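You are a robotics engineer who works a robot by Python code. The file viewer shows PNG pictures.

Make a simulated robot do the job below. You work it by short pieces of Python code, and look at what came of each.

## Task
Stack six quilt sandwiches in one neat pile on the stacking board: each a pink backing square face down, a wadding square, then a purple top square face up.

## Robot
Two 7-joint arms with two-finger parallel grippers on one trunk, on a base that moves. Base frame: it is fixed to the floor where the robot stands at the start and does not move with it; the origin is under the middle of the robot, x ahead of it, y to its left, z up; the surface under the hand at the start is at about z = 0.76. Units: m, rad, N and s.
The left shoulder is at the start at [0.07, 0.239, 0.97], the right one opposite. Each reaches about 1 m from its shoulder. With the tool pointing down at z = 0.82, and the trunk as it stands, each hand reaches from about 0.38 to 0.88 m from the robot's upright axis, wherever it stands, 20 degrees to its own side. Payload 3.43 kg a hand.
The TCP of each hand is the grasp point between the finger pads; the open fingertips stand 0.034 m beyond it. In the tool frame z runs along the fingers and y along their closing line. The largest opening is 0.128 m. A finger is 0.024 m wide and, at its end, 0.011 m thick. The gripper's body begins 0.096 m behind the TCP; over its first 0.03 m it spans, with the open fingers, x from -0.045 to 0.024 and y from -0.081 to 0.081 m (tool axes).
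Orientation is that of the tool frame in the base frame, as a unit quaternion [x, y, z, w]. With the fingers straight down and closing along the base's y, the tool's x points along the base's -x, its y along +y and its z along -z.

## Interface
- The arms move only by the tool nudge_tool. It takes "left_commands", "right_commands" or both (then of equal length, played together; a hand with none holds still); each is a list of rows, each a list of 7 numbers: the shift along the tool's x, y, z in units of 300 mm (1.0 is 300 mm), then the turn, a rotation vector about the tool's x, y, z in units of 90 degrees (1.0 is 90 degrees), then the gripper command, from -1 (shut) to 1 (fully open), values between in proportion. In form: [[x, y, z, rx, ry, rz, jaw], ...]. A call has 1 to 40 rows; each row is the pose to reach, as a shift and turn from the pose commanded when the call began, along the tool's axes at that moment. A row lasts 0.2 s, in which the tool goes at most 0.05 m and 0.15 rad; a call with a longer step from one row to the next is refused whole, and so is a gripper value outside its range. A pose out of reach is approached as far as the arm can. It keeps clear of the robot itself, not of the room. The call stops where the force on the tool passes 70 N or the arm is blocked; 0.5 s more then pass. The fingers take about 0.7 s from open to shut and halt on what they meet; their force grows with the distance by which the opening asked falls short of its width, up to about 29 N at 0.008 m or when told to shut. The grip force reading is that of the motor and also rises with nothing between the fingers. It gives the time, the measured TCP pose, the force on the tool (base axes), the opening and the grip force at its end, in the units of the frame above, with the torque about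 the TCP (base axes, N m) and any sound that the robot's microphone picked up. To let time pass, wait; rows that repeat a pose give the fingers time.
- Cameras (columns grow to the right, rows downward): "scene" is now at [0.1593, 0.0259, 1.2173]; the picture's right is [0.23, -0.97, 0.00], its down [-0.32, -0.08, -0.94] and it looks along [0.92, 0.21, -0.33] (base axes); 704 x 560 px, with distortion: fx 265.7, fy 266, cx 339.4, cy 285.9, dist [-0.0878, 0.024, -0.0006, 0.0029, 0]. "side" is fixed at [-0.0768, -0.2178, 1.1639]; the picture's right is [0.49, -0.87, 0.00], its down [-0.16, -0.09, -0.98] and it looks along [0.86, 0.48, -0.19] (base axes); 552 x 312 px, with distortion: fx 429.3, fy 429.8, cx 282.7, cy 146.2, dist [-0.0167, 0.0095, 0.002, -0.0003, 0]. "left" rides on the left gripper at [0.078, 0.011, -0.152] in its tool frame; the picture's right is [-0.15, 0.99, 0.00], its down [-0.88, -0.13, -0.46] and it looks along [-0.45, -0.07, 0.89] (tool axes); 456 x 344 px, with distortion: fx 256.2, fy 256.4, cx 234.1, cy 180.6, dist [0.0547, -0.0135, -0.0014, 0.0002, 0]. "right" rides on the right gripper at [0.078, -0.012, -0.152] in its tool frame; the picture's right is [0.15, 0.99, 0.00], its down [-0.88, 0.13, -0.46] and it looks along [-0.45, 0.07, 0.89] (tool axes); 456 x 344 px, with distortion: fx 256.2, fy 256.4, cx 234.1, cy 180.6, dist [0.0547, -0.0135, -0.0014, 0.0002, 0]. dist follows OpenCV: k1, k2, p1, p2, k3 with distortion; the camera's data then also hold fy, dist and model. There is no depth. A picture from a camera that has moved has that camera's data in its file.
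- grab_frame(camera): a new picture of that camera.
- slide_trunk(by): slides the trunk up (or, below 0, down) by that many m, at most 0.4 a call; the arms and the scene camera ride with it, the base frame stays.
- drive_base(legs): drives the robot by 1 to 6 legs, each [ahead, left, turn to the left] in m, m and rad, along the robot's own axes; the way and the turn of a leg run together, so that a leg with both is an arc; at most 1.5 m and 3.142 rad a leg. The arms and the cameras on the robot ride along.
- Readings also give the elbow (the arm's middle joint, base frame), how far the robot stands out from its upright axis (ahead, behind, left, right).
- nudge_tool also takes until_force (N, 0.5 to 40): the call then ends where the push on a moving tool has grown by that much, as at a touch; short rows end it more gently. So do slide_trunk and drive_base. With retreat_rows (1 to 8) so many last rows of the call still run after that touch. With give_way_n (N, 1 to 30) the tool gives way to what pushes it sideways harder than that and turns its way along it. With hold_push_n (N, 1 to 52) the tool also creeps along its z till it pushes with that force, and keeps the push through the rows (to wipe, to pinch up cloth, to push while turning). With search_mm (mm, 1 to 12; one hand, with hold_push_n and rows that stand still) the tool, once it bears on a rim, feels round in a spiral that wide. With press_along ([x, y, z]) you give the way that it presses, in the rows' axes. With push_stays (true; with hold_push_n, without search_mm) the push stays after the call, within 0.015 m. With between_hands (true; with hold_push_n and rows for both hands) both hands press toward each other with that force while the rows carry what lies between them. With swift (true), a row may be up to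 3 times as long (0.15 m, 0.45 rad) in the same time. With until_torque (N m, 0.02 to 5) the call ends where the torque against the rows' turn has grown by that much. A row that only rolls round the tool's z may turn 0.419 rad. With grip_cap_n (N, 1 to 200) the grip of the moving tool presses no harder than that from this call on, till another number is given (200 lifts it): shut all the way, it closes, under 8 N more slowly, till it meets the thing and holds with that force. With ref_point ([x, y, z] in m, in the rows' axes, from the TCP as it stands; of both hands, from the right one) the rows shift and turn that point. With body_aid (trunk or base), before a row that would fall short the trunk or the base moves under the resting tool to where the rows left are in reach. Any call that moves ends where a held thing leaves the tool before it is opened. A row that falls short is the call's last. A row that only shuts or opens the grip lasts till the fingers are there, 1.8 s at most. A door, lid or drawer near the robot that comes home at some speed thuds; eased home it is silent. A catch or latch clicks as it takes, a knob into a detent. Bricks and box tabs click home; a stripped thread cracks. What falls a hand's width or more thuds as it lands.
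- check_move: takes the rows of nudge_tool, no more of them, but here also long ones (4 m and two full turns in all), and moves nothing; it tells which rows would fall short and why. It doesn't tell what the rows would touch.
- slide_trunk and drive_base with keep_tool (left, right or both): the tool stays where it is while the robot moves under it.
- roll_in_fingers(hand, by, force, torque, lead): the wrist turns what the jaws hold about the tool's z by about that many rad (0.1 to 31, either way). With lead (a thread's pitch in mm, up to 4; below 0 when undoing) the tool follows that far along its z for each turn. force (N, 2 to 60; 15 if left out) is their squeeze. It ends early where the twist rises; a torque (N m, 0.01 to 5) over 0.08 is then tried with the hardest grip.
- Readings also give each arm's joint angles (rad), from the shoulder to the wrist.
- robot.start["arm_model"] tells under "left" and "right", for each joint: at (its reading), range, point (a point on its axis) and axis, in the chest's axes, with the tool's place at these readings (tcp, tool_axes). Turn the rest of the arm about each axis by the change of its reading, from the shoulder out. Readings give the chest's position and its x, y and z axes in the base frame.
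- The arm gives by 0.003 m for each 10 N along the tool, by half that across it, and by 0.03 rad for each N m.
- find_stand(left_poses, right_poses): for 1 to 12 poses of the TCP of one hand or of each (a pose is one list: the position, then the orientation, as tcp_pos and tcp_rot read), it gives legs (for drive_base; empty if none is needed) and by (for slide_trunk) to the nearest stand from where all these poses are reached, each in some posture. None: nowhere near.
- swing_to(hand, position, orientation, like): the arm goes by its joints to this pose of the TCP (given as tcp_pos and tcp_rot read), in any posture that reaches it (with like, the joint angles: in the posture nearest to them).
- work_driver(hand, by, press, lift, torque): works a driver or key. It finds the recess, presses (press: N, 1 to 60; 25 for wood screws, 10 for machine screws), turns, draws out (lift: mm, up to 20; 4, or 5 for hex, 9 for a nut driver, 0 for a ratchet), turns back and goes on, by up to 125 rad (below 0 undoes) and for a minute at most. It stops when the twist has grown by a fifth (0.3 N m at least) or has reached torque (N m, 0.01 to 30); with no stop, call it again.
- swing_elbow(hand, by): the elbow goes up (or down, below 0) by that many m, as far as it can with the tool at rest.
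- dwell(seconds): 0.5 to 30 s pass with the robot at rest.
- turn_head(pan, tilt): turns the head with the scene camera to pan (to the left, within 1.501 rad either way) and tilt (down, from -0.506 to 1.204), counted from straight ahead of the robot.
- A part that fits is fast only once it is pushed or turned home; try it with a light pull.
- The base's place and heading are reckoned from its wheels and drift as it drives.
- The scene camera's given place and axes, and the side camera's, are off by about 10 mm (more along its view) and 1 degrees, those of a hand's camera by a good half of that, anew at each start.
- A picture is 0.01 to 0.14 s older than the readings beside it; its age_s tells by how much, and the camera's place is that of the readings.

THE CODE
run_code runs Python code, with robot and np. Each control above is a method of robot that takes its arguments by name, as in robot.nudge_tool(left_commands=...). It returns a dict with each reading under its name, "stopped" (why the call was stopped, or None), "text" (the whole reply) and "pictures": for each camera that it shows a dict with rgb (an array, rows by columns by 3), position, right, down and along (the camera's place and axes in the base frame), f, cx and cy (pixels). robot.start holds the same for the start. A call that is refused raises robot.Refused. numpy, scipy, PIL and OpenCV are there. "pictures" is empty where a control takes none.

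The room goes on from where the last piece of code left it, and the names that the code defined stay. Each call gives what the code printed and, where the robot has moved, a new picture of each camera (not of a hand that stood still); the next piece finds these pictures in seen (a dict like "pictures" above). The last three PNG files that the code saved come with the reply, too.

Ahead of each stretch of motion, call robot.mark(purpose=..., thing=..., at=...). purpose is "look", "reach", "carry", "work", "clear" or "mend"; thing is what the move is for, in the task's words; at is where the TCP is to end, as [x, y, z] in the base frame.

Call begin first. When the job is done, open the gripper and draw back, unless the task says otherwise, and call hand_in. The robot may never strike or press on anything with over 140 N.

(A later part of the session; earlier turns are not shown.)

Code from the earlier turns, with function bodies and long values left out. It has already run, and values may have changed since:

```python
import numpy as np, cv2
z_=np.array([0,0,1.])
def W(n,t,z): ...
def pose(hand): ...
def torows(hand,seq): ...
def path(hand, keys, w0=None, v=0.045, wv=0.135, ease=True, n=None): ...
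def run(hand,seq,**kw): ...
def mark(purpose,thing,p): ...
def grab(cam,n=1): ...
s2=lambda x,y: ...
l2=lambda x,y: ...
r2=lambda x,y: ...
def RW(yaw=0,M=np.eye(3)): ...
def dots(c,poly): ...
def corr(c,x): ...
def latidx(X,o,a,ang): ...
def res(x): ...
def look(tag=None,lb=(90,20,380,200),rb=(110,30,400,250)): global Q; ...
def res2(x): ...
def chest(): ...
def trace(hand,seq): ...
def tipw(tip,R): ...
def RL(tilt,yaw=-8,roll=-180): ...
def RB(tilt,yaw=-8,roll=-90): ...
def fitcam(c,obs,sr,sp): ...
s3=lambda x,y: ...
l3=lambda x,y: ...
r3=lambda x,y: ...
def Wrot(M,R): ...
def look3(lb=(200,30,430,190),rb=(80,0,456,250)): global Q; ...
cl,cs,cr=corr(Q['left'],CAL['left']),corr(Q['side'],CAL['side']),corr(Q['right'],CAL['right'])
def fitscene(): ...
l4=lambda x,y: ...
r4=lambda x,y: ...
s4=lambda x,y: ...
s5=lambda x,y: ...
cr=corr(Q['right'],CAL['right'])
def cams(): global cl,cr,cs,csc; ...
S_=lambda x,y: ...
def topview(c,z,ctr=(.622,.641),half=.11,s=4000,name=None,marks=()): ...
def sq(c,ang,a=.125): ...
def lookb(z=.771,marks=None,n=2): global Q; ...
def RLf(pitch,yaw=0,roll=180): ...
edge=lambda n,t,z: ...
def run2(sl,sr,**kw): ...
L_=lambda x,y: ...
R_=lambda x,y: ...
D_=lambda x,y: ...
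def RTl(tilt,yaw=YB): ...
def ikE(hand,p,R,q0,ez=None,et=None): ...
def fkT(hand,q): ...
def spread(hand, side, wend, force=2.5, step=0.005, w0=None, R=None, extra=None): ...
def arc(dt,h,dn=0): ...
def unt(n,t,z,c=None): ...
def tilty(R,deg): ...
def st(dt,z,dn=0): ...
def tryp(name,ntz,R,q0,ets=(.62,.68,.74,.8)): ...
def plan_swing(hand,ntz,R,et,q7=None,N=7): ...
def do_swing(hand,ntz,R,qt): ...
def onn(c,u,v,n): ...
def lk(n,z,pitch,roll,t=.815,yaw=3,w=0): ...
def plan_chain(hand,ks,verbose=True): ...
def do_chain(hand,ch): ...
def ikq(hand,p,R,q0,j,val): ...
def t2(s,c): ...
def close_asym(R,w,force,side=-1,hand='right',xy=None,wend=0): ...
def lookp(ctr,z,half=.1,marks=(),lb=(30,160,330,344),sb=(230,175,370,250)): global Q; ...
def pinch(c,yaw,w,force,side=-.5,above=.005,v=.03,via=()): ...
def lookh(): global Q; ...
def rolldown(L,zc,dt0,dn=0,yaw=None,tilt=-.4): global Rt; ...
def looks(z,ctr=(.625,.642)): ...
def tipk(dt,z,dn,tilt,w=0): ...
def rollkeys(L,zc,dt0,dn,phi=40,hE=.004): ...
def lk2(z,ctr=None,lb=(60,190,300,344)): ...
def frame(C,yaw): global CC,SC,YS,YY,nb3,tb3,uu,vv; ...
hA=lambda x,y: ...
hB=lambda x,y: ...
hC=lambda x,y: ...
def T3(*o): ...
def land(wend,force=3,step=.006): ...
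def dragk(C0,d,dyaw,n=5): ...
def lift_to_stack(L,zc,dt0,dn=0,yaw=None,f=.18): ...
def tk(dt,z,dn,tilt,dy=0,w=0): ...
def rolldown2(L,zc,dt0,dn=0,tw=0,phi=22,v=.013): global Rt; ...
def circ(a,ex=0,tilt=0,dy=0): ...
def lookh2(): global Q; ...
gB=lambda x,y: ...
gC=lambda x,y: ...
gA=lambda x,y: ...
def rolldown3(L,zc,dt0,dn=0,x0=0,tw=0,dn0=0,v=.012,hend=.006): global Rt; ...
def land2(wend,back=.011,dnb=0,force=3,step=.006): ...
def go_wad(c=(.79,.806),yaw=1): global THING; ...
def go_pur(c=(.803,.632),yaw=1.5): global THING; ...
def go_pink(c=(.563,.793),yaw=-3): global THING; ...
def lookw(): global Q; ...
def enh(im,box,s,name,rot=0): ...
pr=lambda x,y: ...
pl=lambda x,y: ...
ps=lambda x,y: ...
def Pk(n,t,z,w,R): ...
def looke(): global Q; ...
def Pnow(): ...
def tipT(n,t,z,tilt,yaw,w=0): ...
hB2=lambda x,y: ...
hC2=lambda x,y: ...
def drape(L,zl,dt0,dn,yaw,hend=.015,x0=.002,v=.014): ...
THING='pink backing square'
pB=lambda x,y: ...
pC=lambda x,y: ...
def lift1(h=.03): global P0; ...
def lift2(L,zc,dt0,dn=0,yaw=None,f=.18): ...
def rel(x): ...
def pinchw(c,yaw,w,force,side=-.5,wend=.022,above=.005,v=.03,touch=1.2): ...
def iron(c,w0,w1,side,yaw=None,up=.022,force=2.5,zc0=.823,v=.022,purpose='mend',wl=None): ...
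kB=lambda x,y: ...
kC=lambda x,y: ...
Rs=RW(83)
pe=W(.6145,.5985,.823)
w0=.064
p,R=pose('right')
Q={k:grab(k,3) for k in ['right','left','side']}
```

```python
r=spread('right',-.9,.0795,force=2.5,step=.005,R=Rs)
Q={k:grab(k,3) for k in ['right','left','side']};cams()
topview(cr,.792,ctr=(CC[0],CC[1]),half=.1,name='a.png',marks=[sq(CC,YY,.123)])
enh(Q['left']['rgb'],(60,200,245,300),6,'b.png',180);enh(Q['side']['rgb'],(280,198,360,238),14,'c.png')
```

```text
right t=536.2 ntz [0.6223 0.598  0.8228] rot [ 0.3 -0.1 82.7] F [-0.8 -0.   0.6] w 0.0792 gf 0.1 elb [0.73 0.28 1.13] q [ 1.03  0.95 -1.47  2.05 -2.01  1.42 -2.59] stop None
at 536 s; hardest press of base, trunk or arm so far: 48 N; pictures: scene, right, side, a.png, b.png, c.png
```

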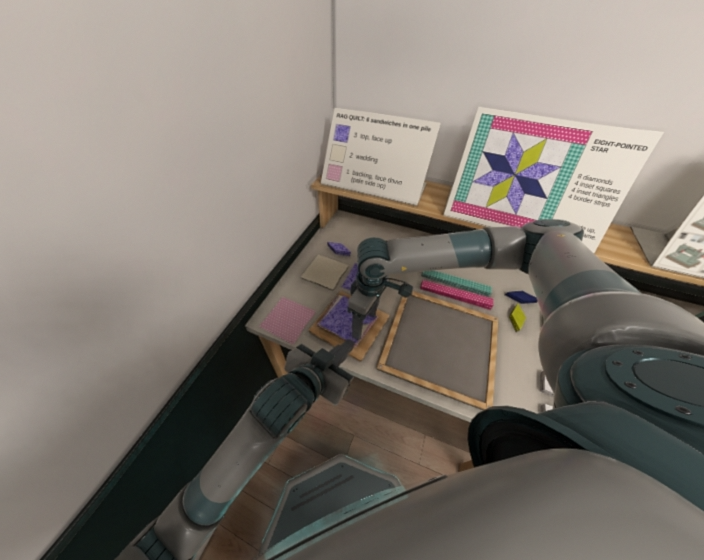

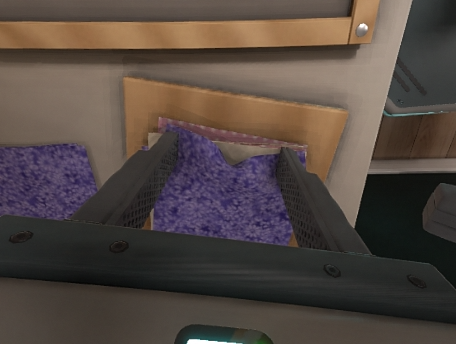

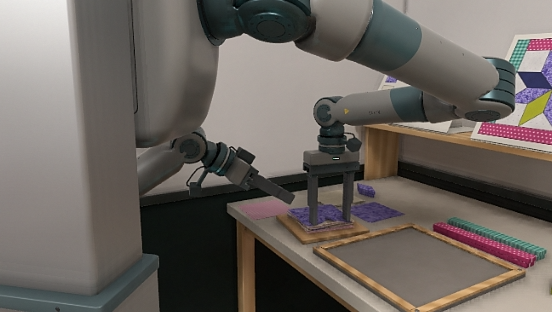

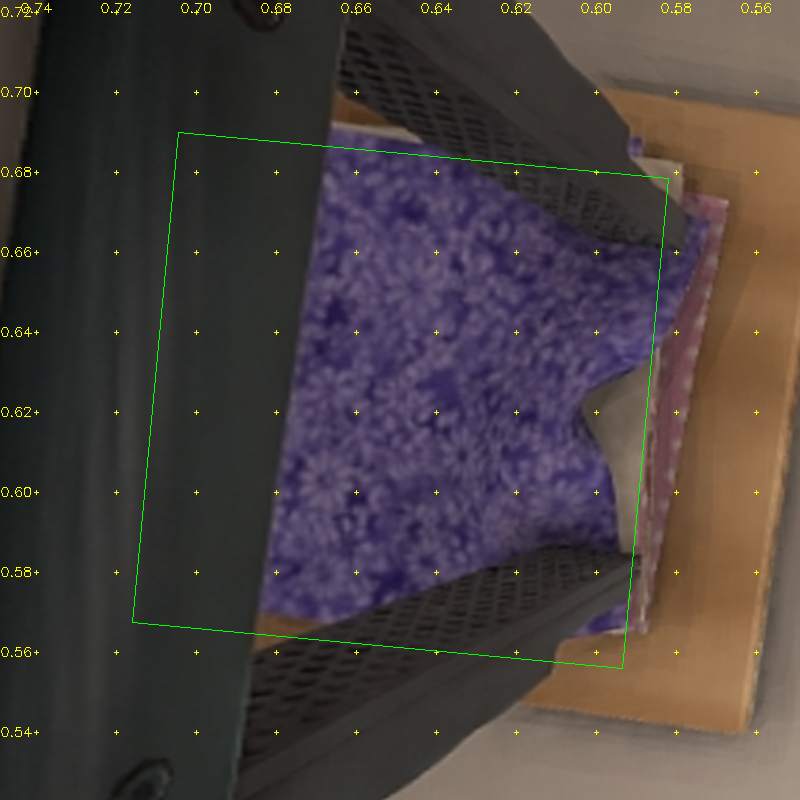

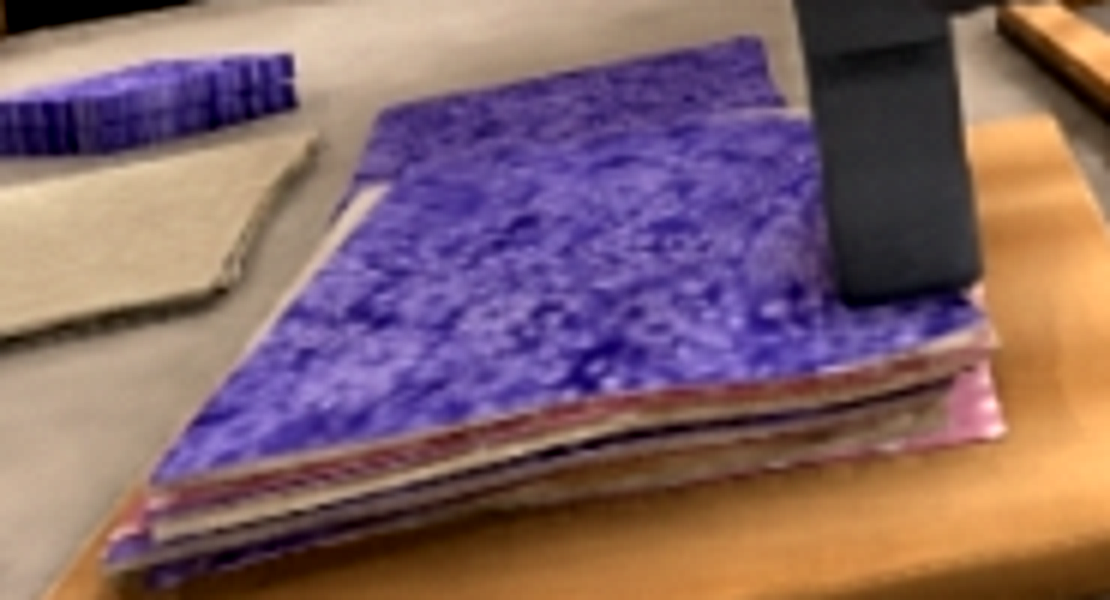

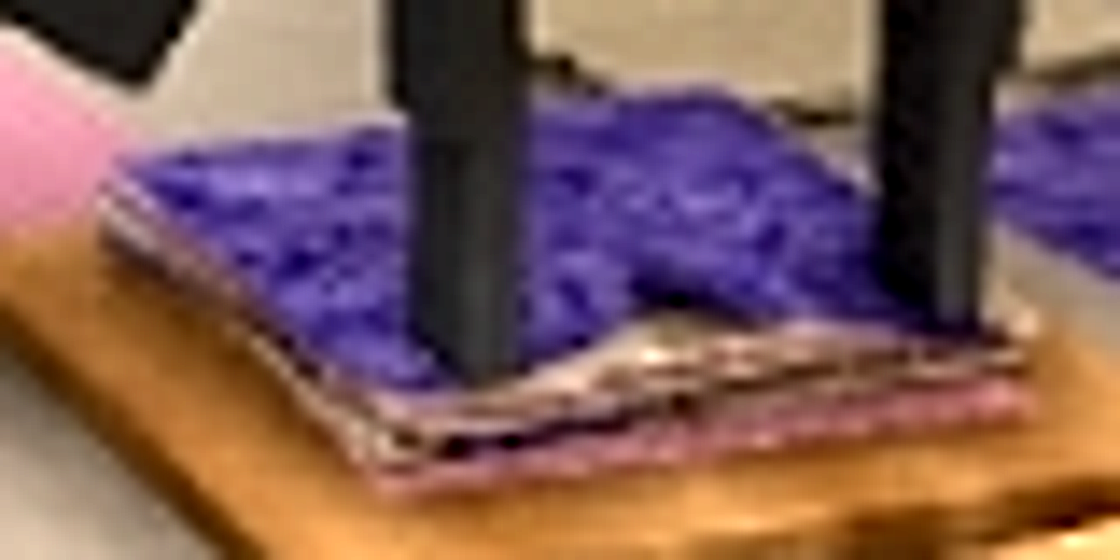

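```python
Q={k:grab(k,12) for k in ['right','left','side','scene']};cams()
enh(Q['right']['rgb'],(150,110,310,210),7,'a.png');enh(Q['side']['rgb'],(305,205,355,235),22,'c.png');enh(Q['scene']['rgb'],(335,305,385,350),20,'b.png')
```

```text
at 536 s; hardest press of base, trunk or arm so far: 48 N; pictures: a.png, c.png, b.png
```

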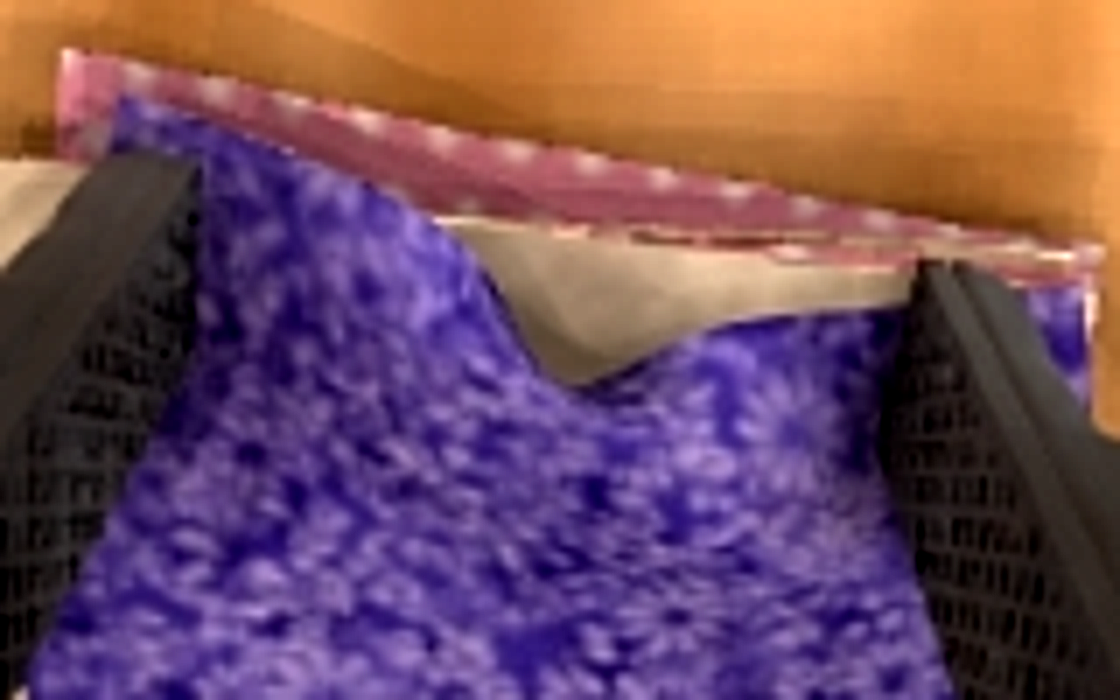

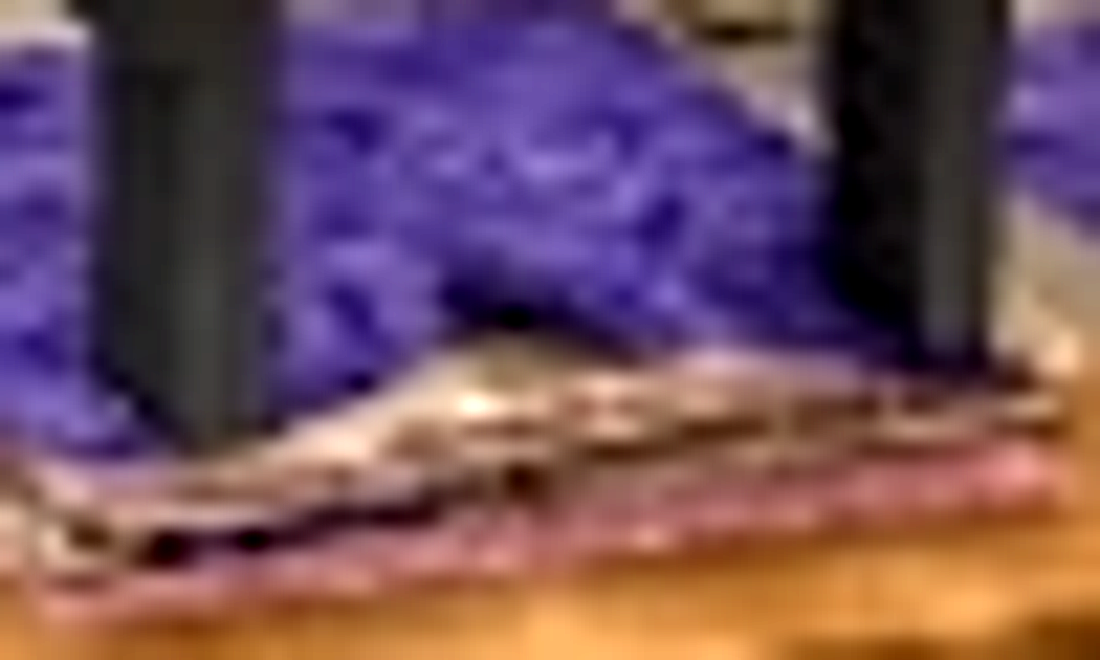

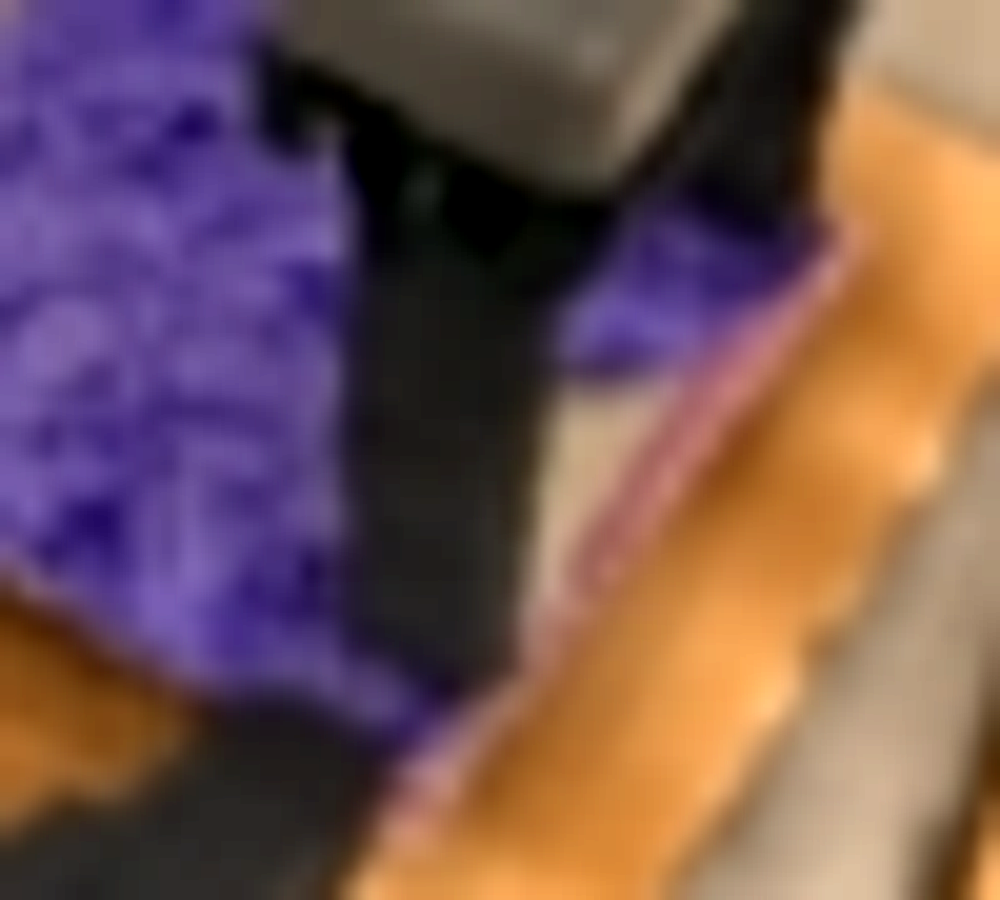

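```python
p,R=pose('right');y=Rs[:,1];w=.0795
seq=[(p,Rs,w),(p,Rs,w),(p-y*.0015,Rs,w),(p-y*.003,Rs,w+.0035),(p-y*.0045,Rs,w+.007),(p-y*.0045,Rs,w+.0105)]
r=run('right',seq,hold_push_n=5)
Q={k:grab(k,4) for k in ['right','left','side']};cams()
topview(cr,.792,ctr=(CC[0],CC[1]),half=.1,name='a.png',marks=[sq(CC,YY,.123)])
enh(Q['left']['rgb'],(60,200,245,300),6,'b.png',180);enh(Q['side']['rgb'],(280,198,360,238),14,'c.png')
```

```text
right t=537.7 ntz [0.6249 0.5972 0.8215] rot [-0.1 -0.3 83.1] F [-0.4  1.   3.8] w 0.0901 gf 0.0 elb [0.73 0.28 1.13] q [ 1.03  0.95 -1.47  2.05 -2.01  1.41 -2.6 ] stop None
at 538 s; hardest press of base, trunk or arm so far: 48 N; pictures: scene, right, side, a.png, b.png, c.png
```

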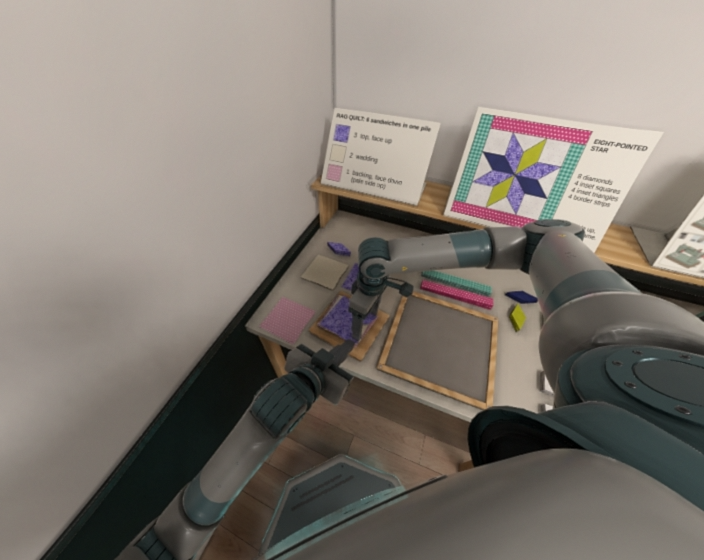

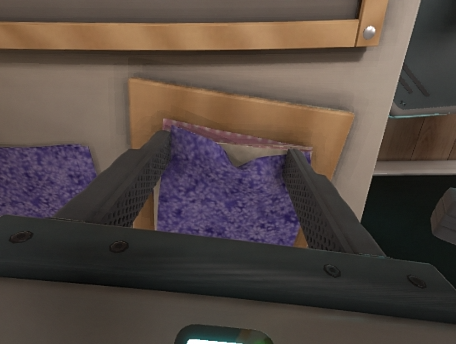

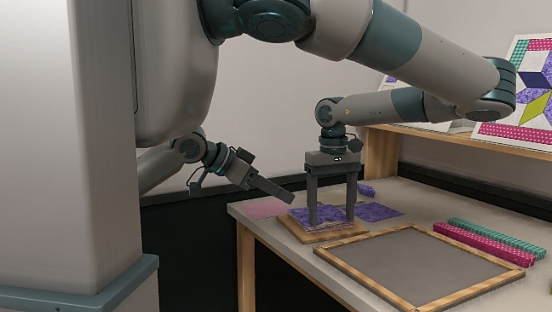

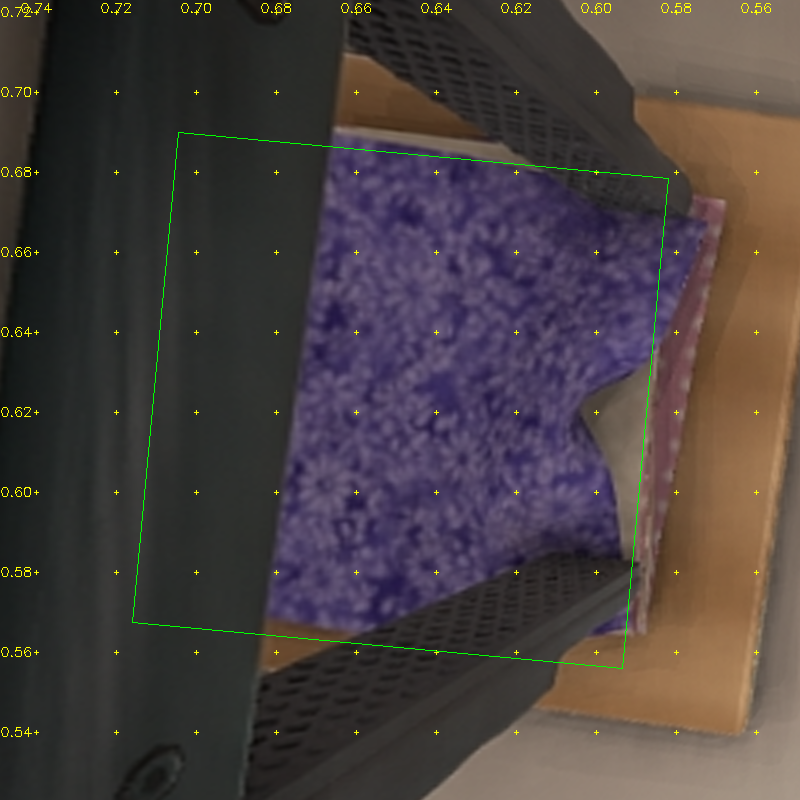

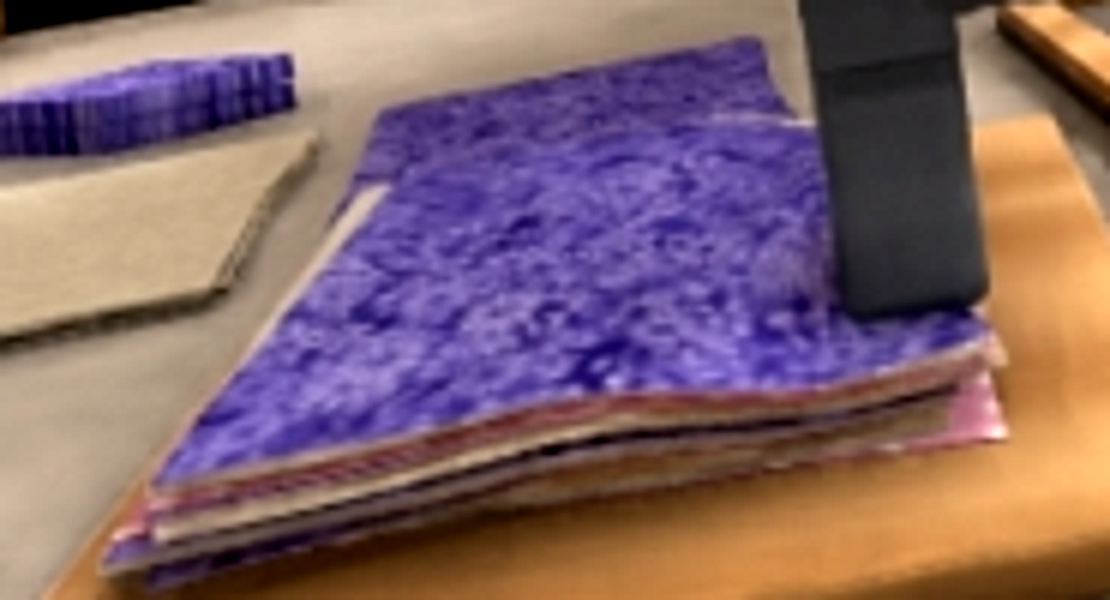

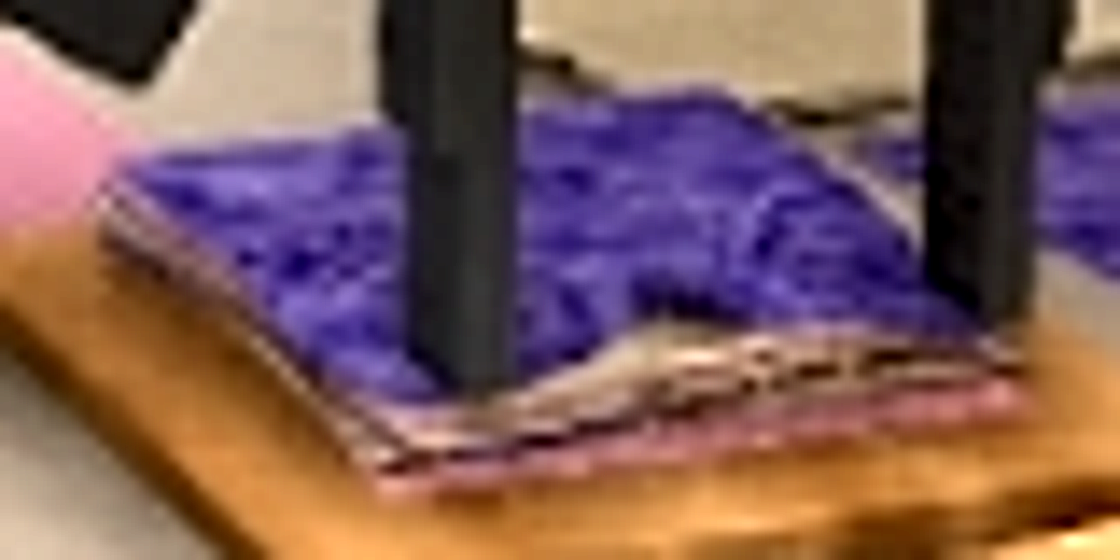

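```python
Rs=RW(YY);pe=W(.622,.652,.8235);w0=.042;mark('mend',THING,pe)
p,R=pose('right')
r=run('right',path('right',[(p+z_*.014,R,.09),((p+pe)/2*[1,1,0]+z_*.843,RW(38),.066),(pe+z_*.017,Rs,w0),(pe+z_*.007,Rs,w0)],v=.022))
r=run('right',[(pe-z_*.006,Rs,w0)],until_force=1.5)
p0,_=pose('right');p0=np.r_[pe[:2],p0[2]];y=Rs[:,1]
ws=list(np.linspace(w0,.013,7));sh=[(w0-x)/2 for x in ws];sh=sh[1:]+sh[-1:]
r=run('right',[(p0+y*s,Rs,x) for s,x in zip(sh,ws)],hold_push_n=2.5)
lk2(.792)
enh(Q['side']['rgb'],(280,198,360,238),14,'c.png')
```

```text
right t=541.0 ntz [0.6234 0.6531 0.8296] rot [-0.2  0.3 -5.2] F [ 0.3  0.1 -0.2] w 0.0423 gf 0.0 elb [0.71 0.33 1.09] q [ 0.94  0.81 -1.26  1.93 -2.02  1.56 -1.12] stop None
right t=542.2 ntz [0.6242 0.6517 0.8248] rot [ 0.   0.  -5.1] F [-0.8  1.   2. ] w 0.0423 gf 0.0 elb [0.71 0.33 1.08] q [ 0.93  0.81 -1.27  1.93 -2.04  1.55 -1.12] stop stopped in row 1 (right hand): the force on the tool changed by as much as was asked; the commanded pose now lies on the row's line, as far along as the tool got
right t=544.0 ntz [0.6226 0.667  0.8245] rot [ 0.2 -0.2 -5.6] F [ 0.5 -1.9  2.3] w 0.0129 gf 0.3 elb [0.71 0.34 1.08] q [ 0.94  0.78 -1.27  1.9  -2.04  1.56 -1.11] stop None
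at 544 s; hardest press of base, trunk or arm so far: 48 N; pictures: scene, right, side, a.png, b.png, c.png
```

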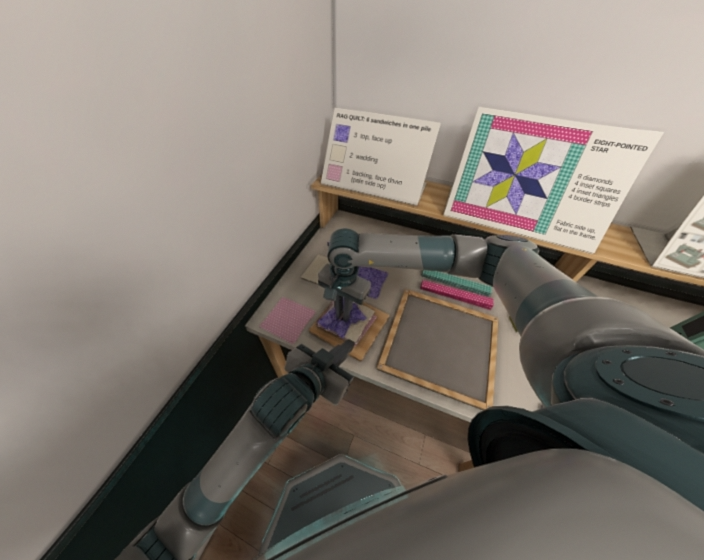

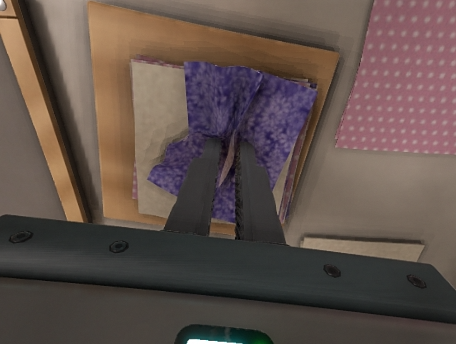

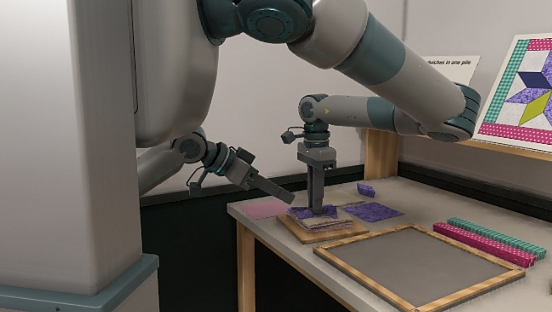

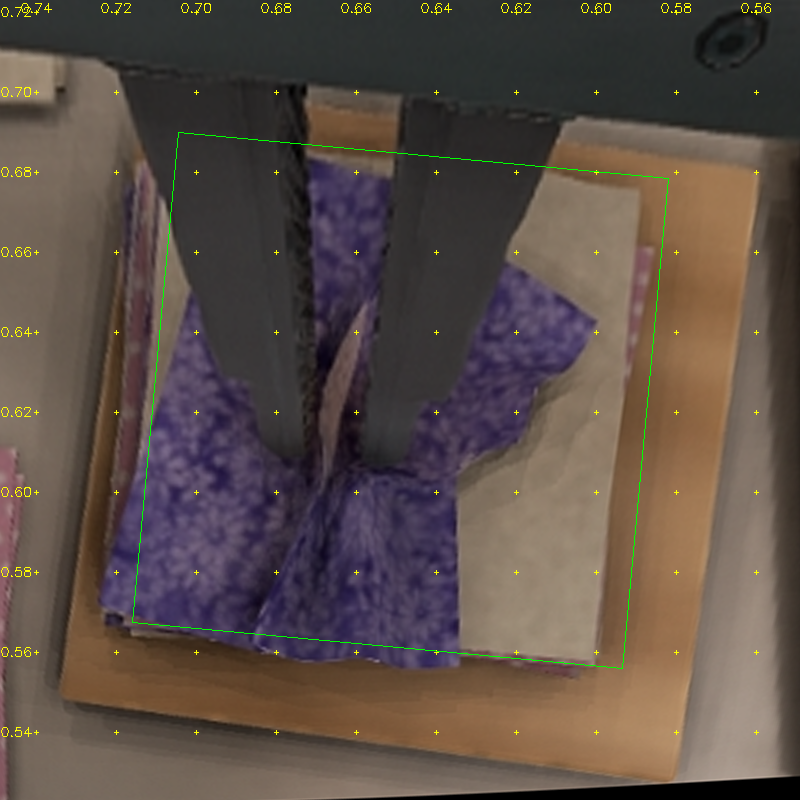

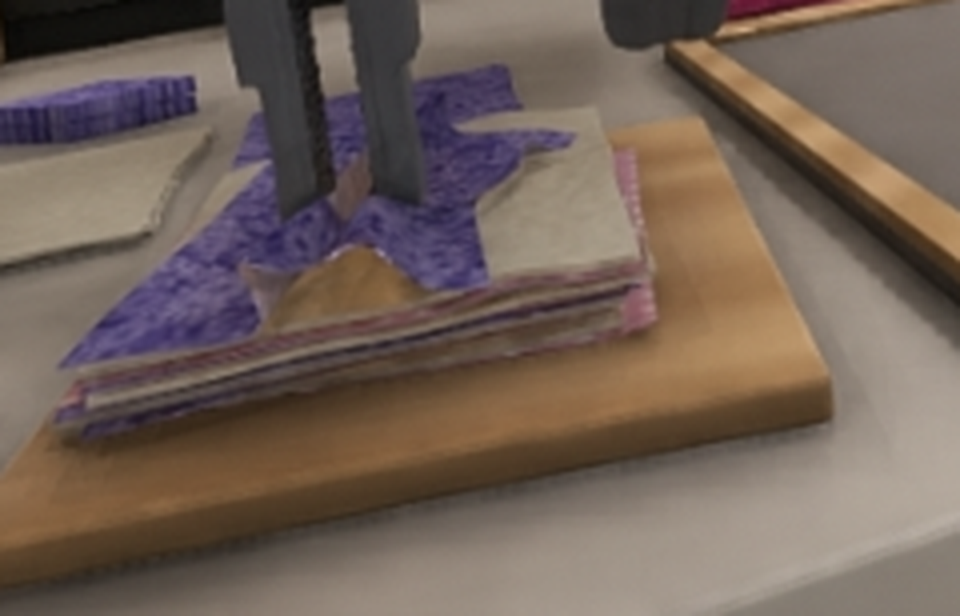

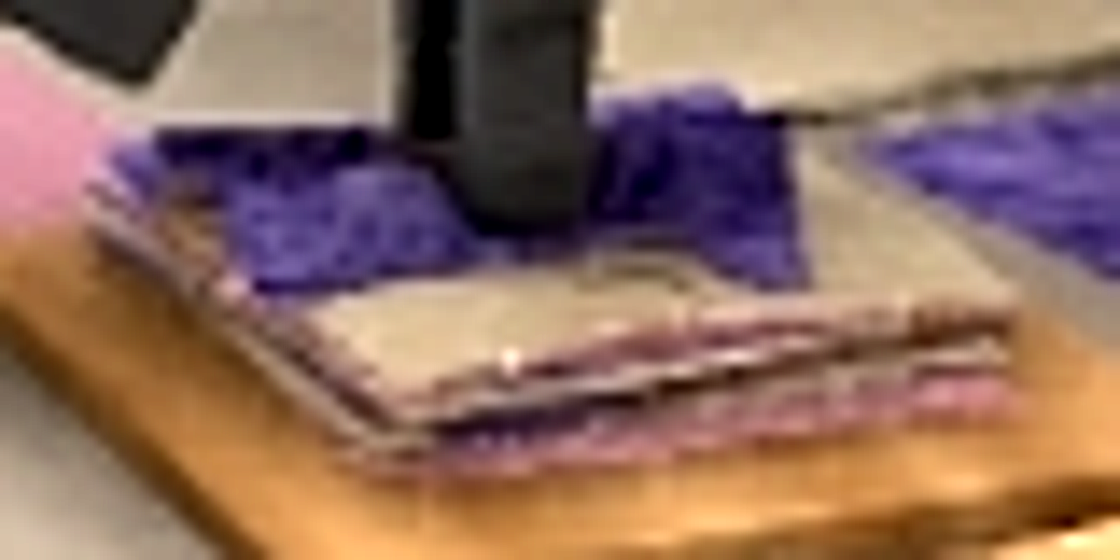

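```python
Q={k:grab(k,12) for k in ['right','left','side']};cams()
enh(Q['right']['rgb'],(125,50,285,230),6,'a.png');enh(Q['side']['rgb'],(298,200,348,230),22,'c.png');enh(Q['left']['rgb'],(135,205,225,275),12,'b.png',180)
```

```text
at 544 s; hardest press of base, trunk or arm so far: 48 N; pictures: a.png, c.png, b.png
```

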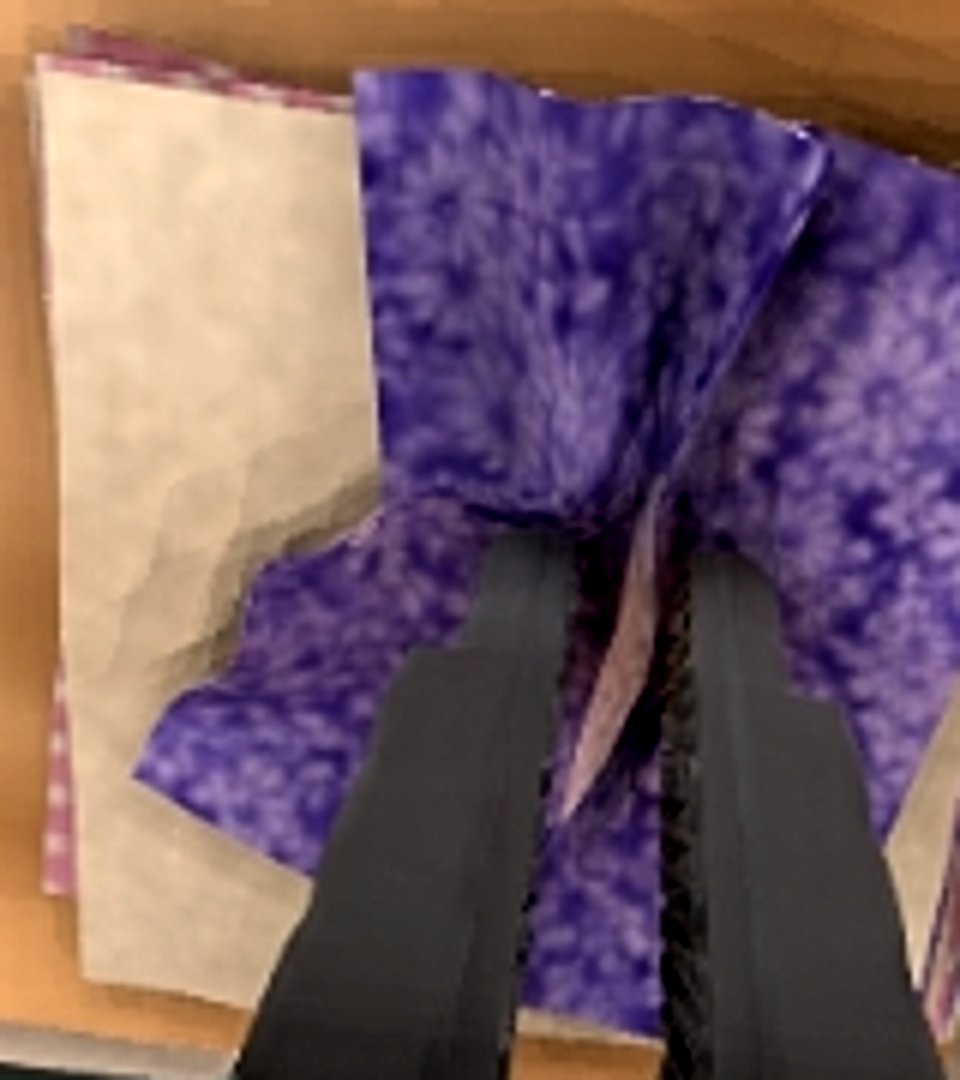

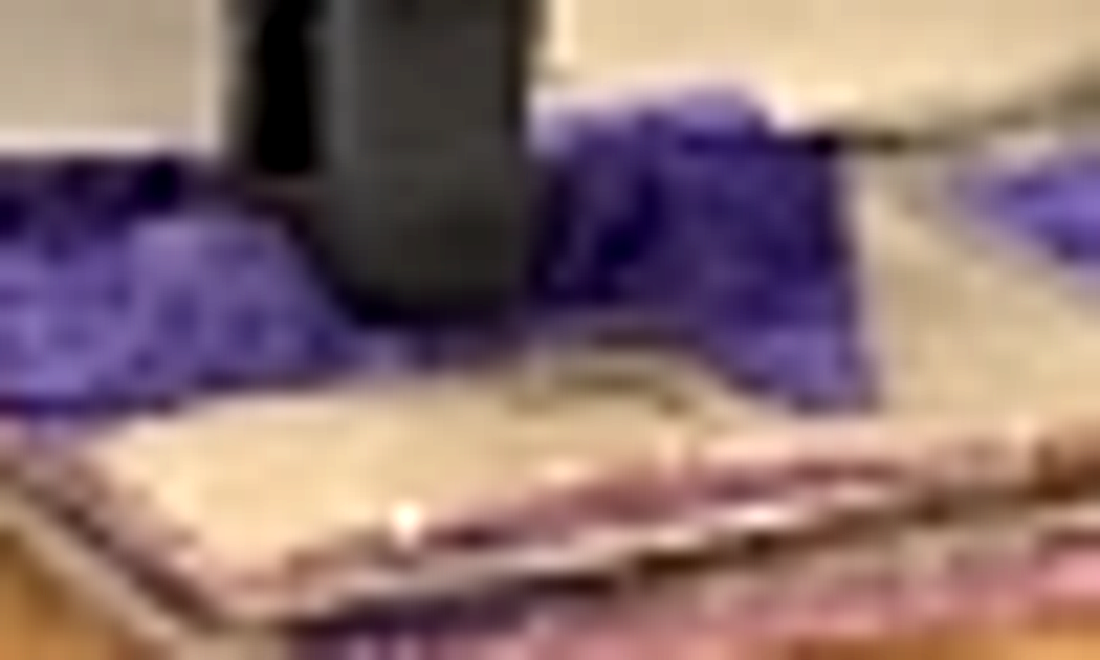

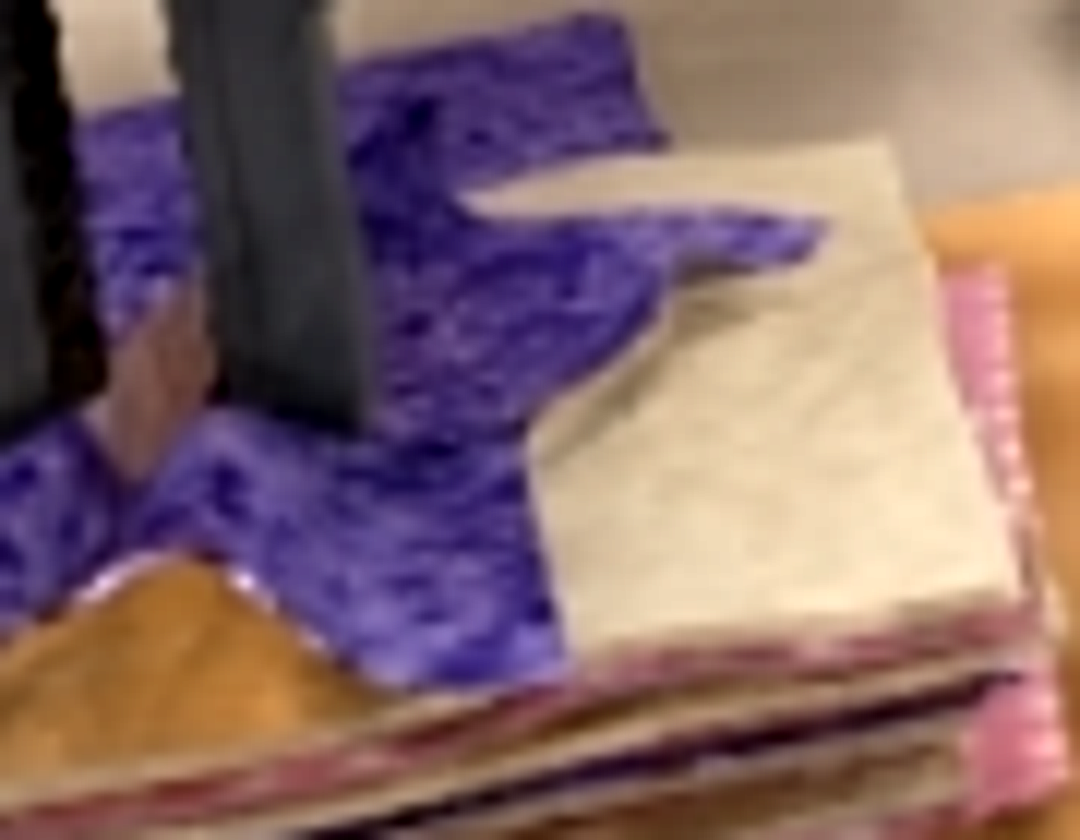

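```python
r=spread('right',-1,.045,force=2.5,step=.005,R=Rs)
lk2(.792)
enh(Q['side']['rgb'],(280,198,360,238),14,'c.png')
```

```text
right t=546.4 ntz [0.6199 0.6495 0.8252] rot [-0.1  0.4 -5.2] F [0.2 0.6 1.9] w 0.0444 gf 0.1 elb [0.71 0.33 1.08] q [ 0.93  0.81 -1.27  1.93 -2.03  1.55 -1.12] stop None
at 546 s; hardest press of base, trunk or arm so far: 48 N; pictures: scene, right, side, a.png, b.png, c.png
```

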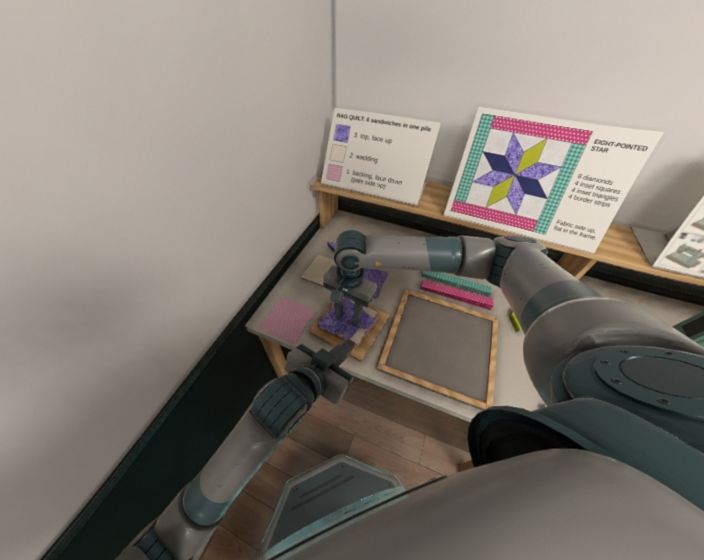

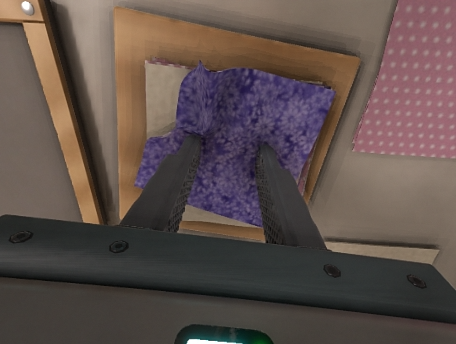

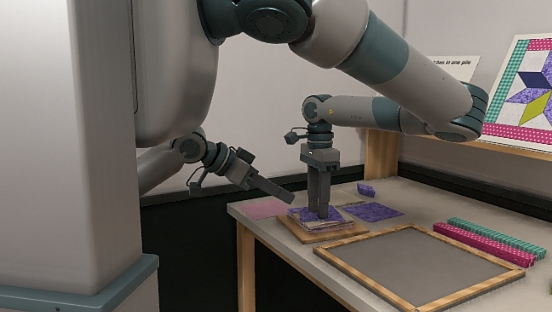

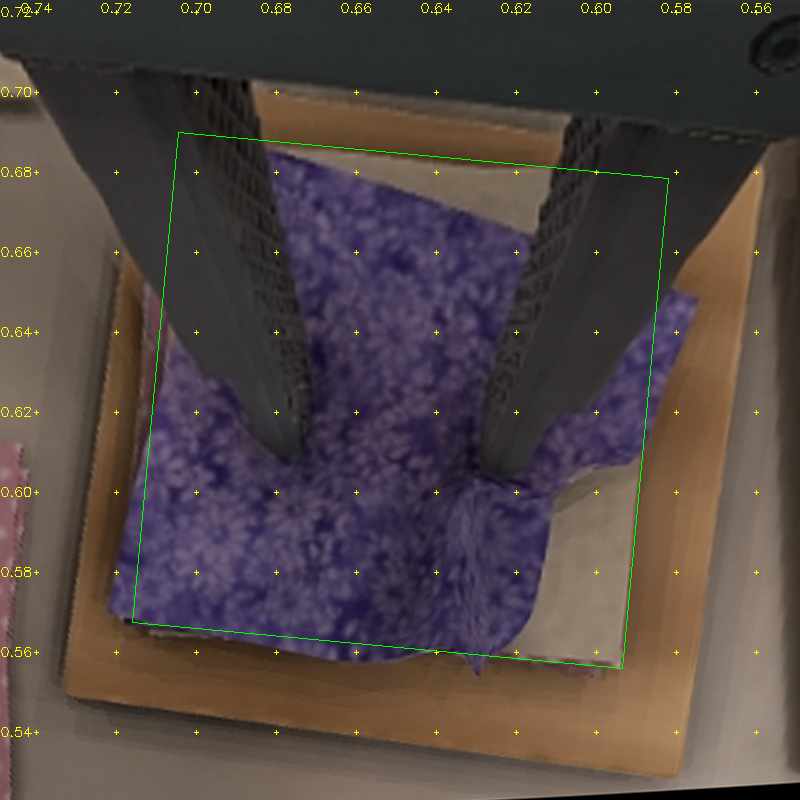

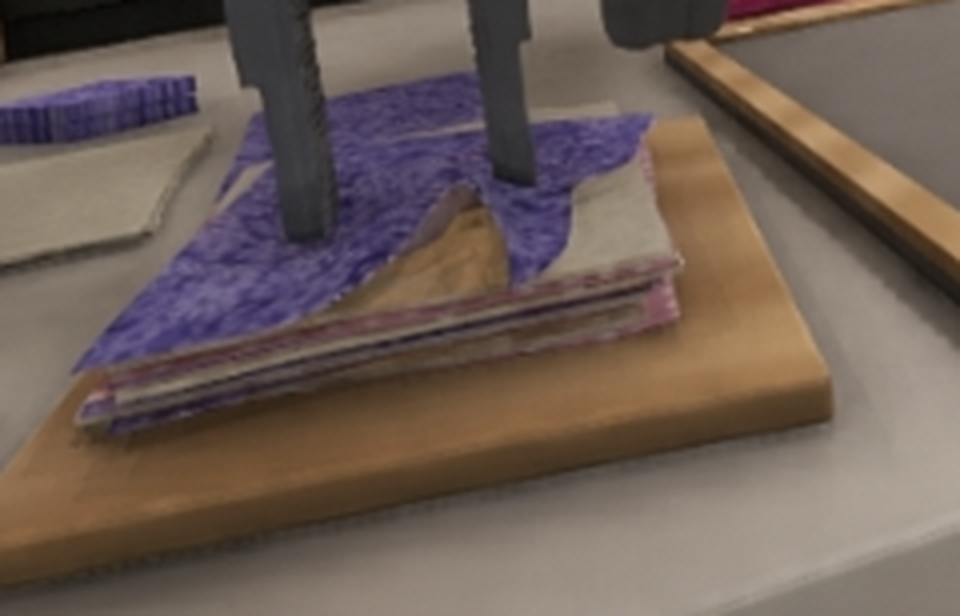

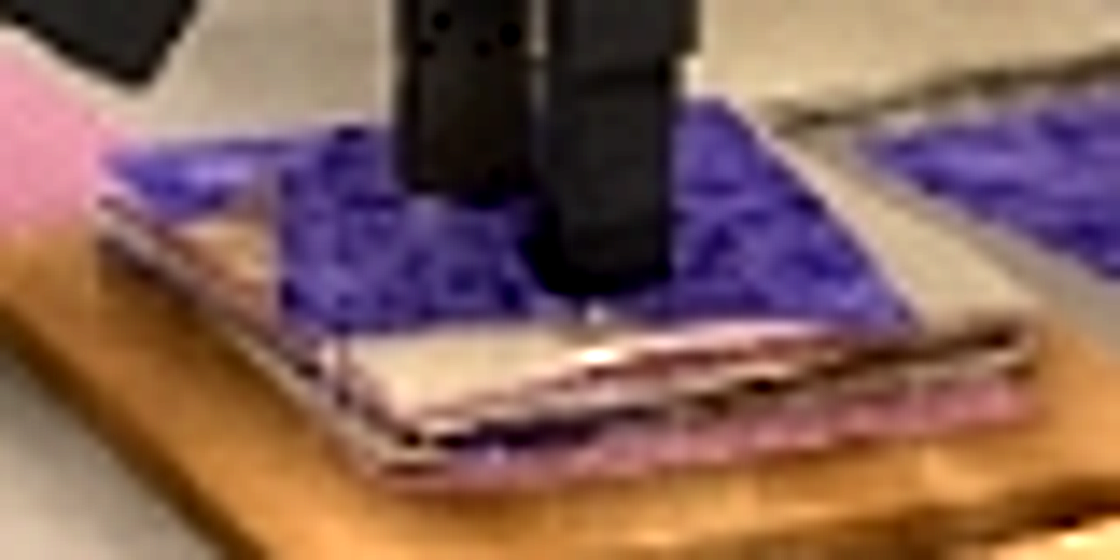

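```python
p,R=pose('right');pe=W(.618,.642,.858);mark('mend',THING,pe)
r=run('right',path('right',[(p+z_*.015,R,.045),(pe,Rs,.045)],v=.02))
lk2(.792)
enh(Q['side']['rgb'],(280,198,360,238),14,'c.png')
```

```text
right t=547.5 ntz [0.6184 0.6429 0.8565] rot [-0.  -0.4 -5.2] F [-0.4  0.2  0.3] w 0.0445 gf 0.1 elb [0.72 0.32 1.1 ] q [ 0.97  0.83 -1.25  2.   -2.    1.61 -1.08] stop None
at 548 s; hardest press of base, trunk or arm so far: 48 N; pictures: scene, right, side, a.png, b.png, c.png
```

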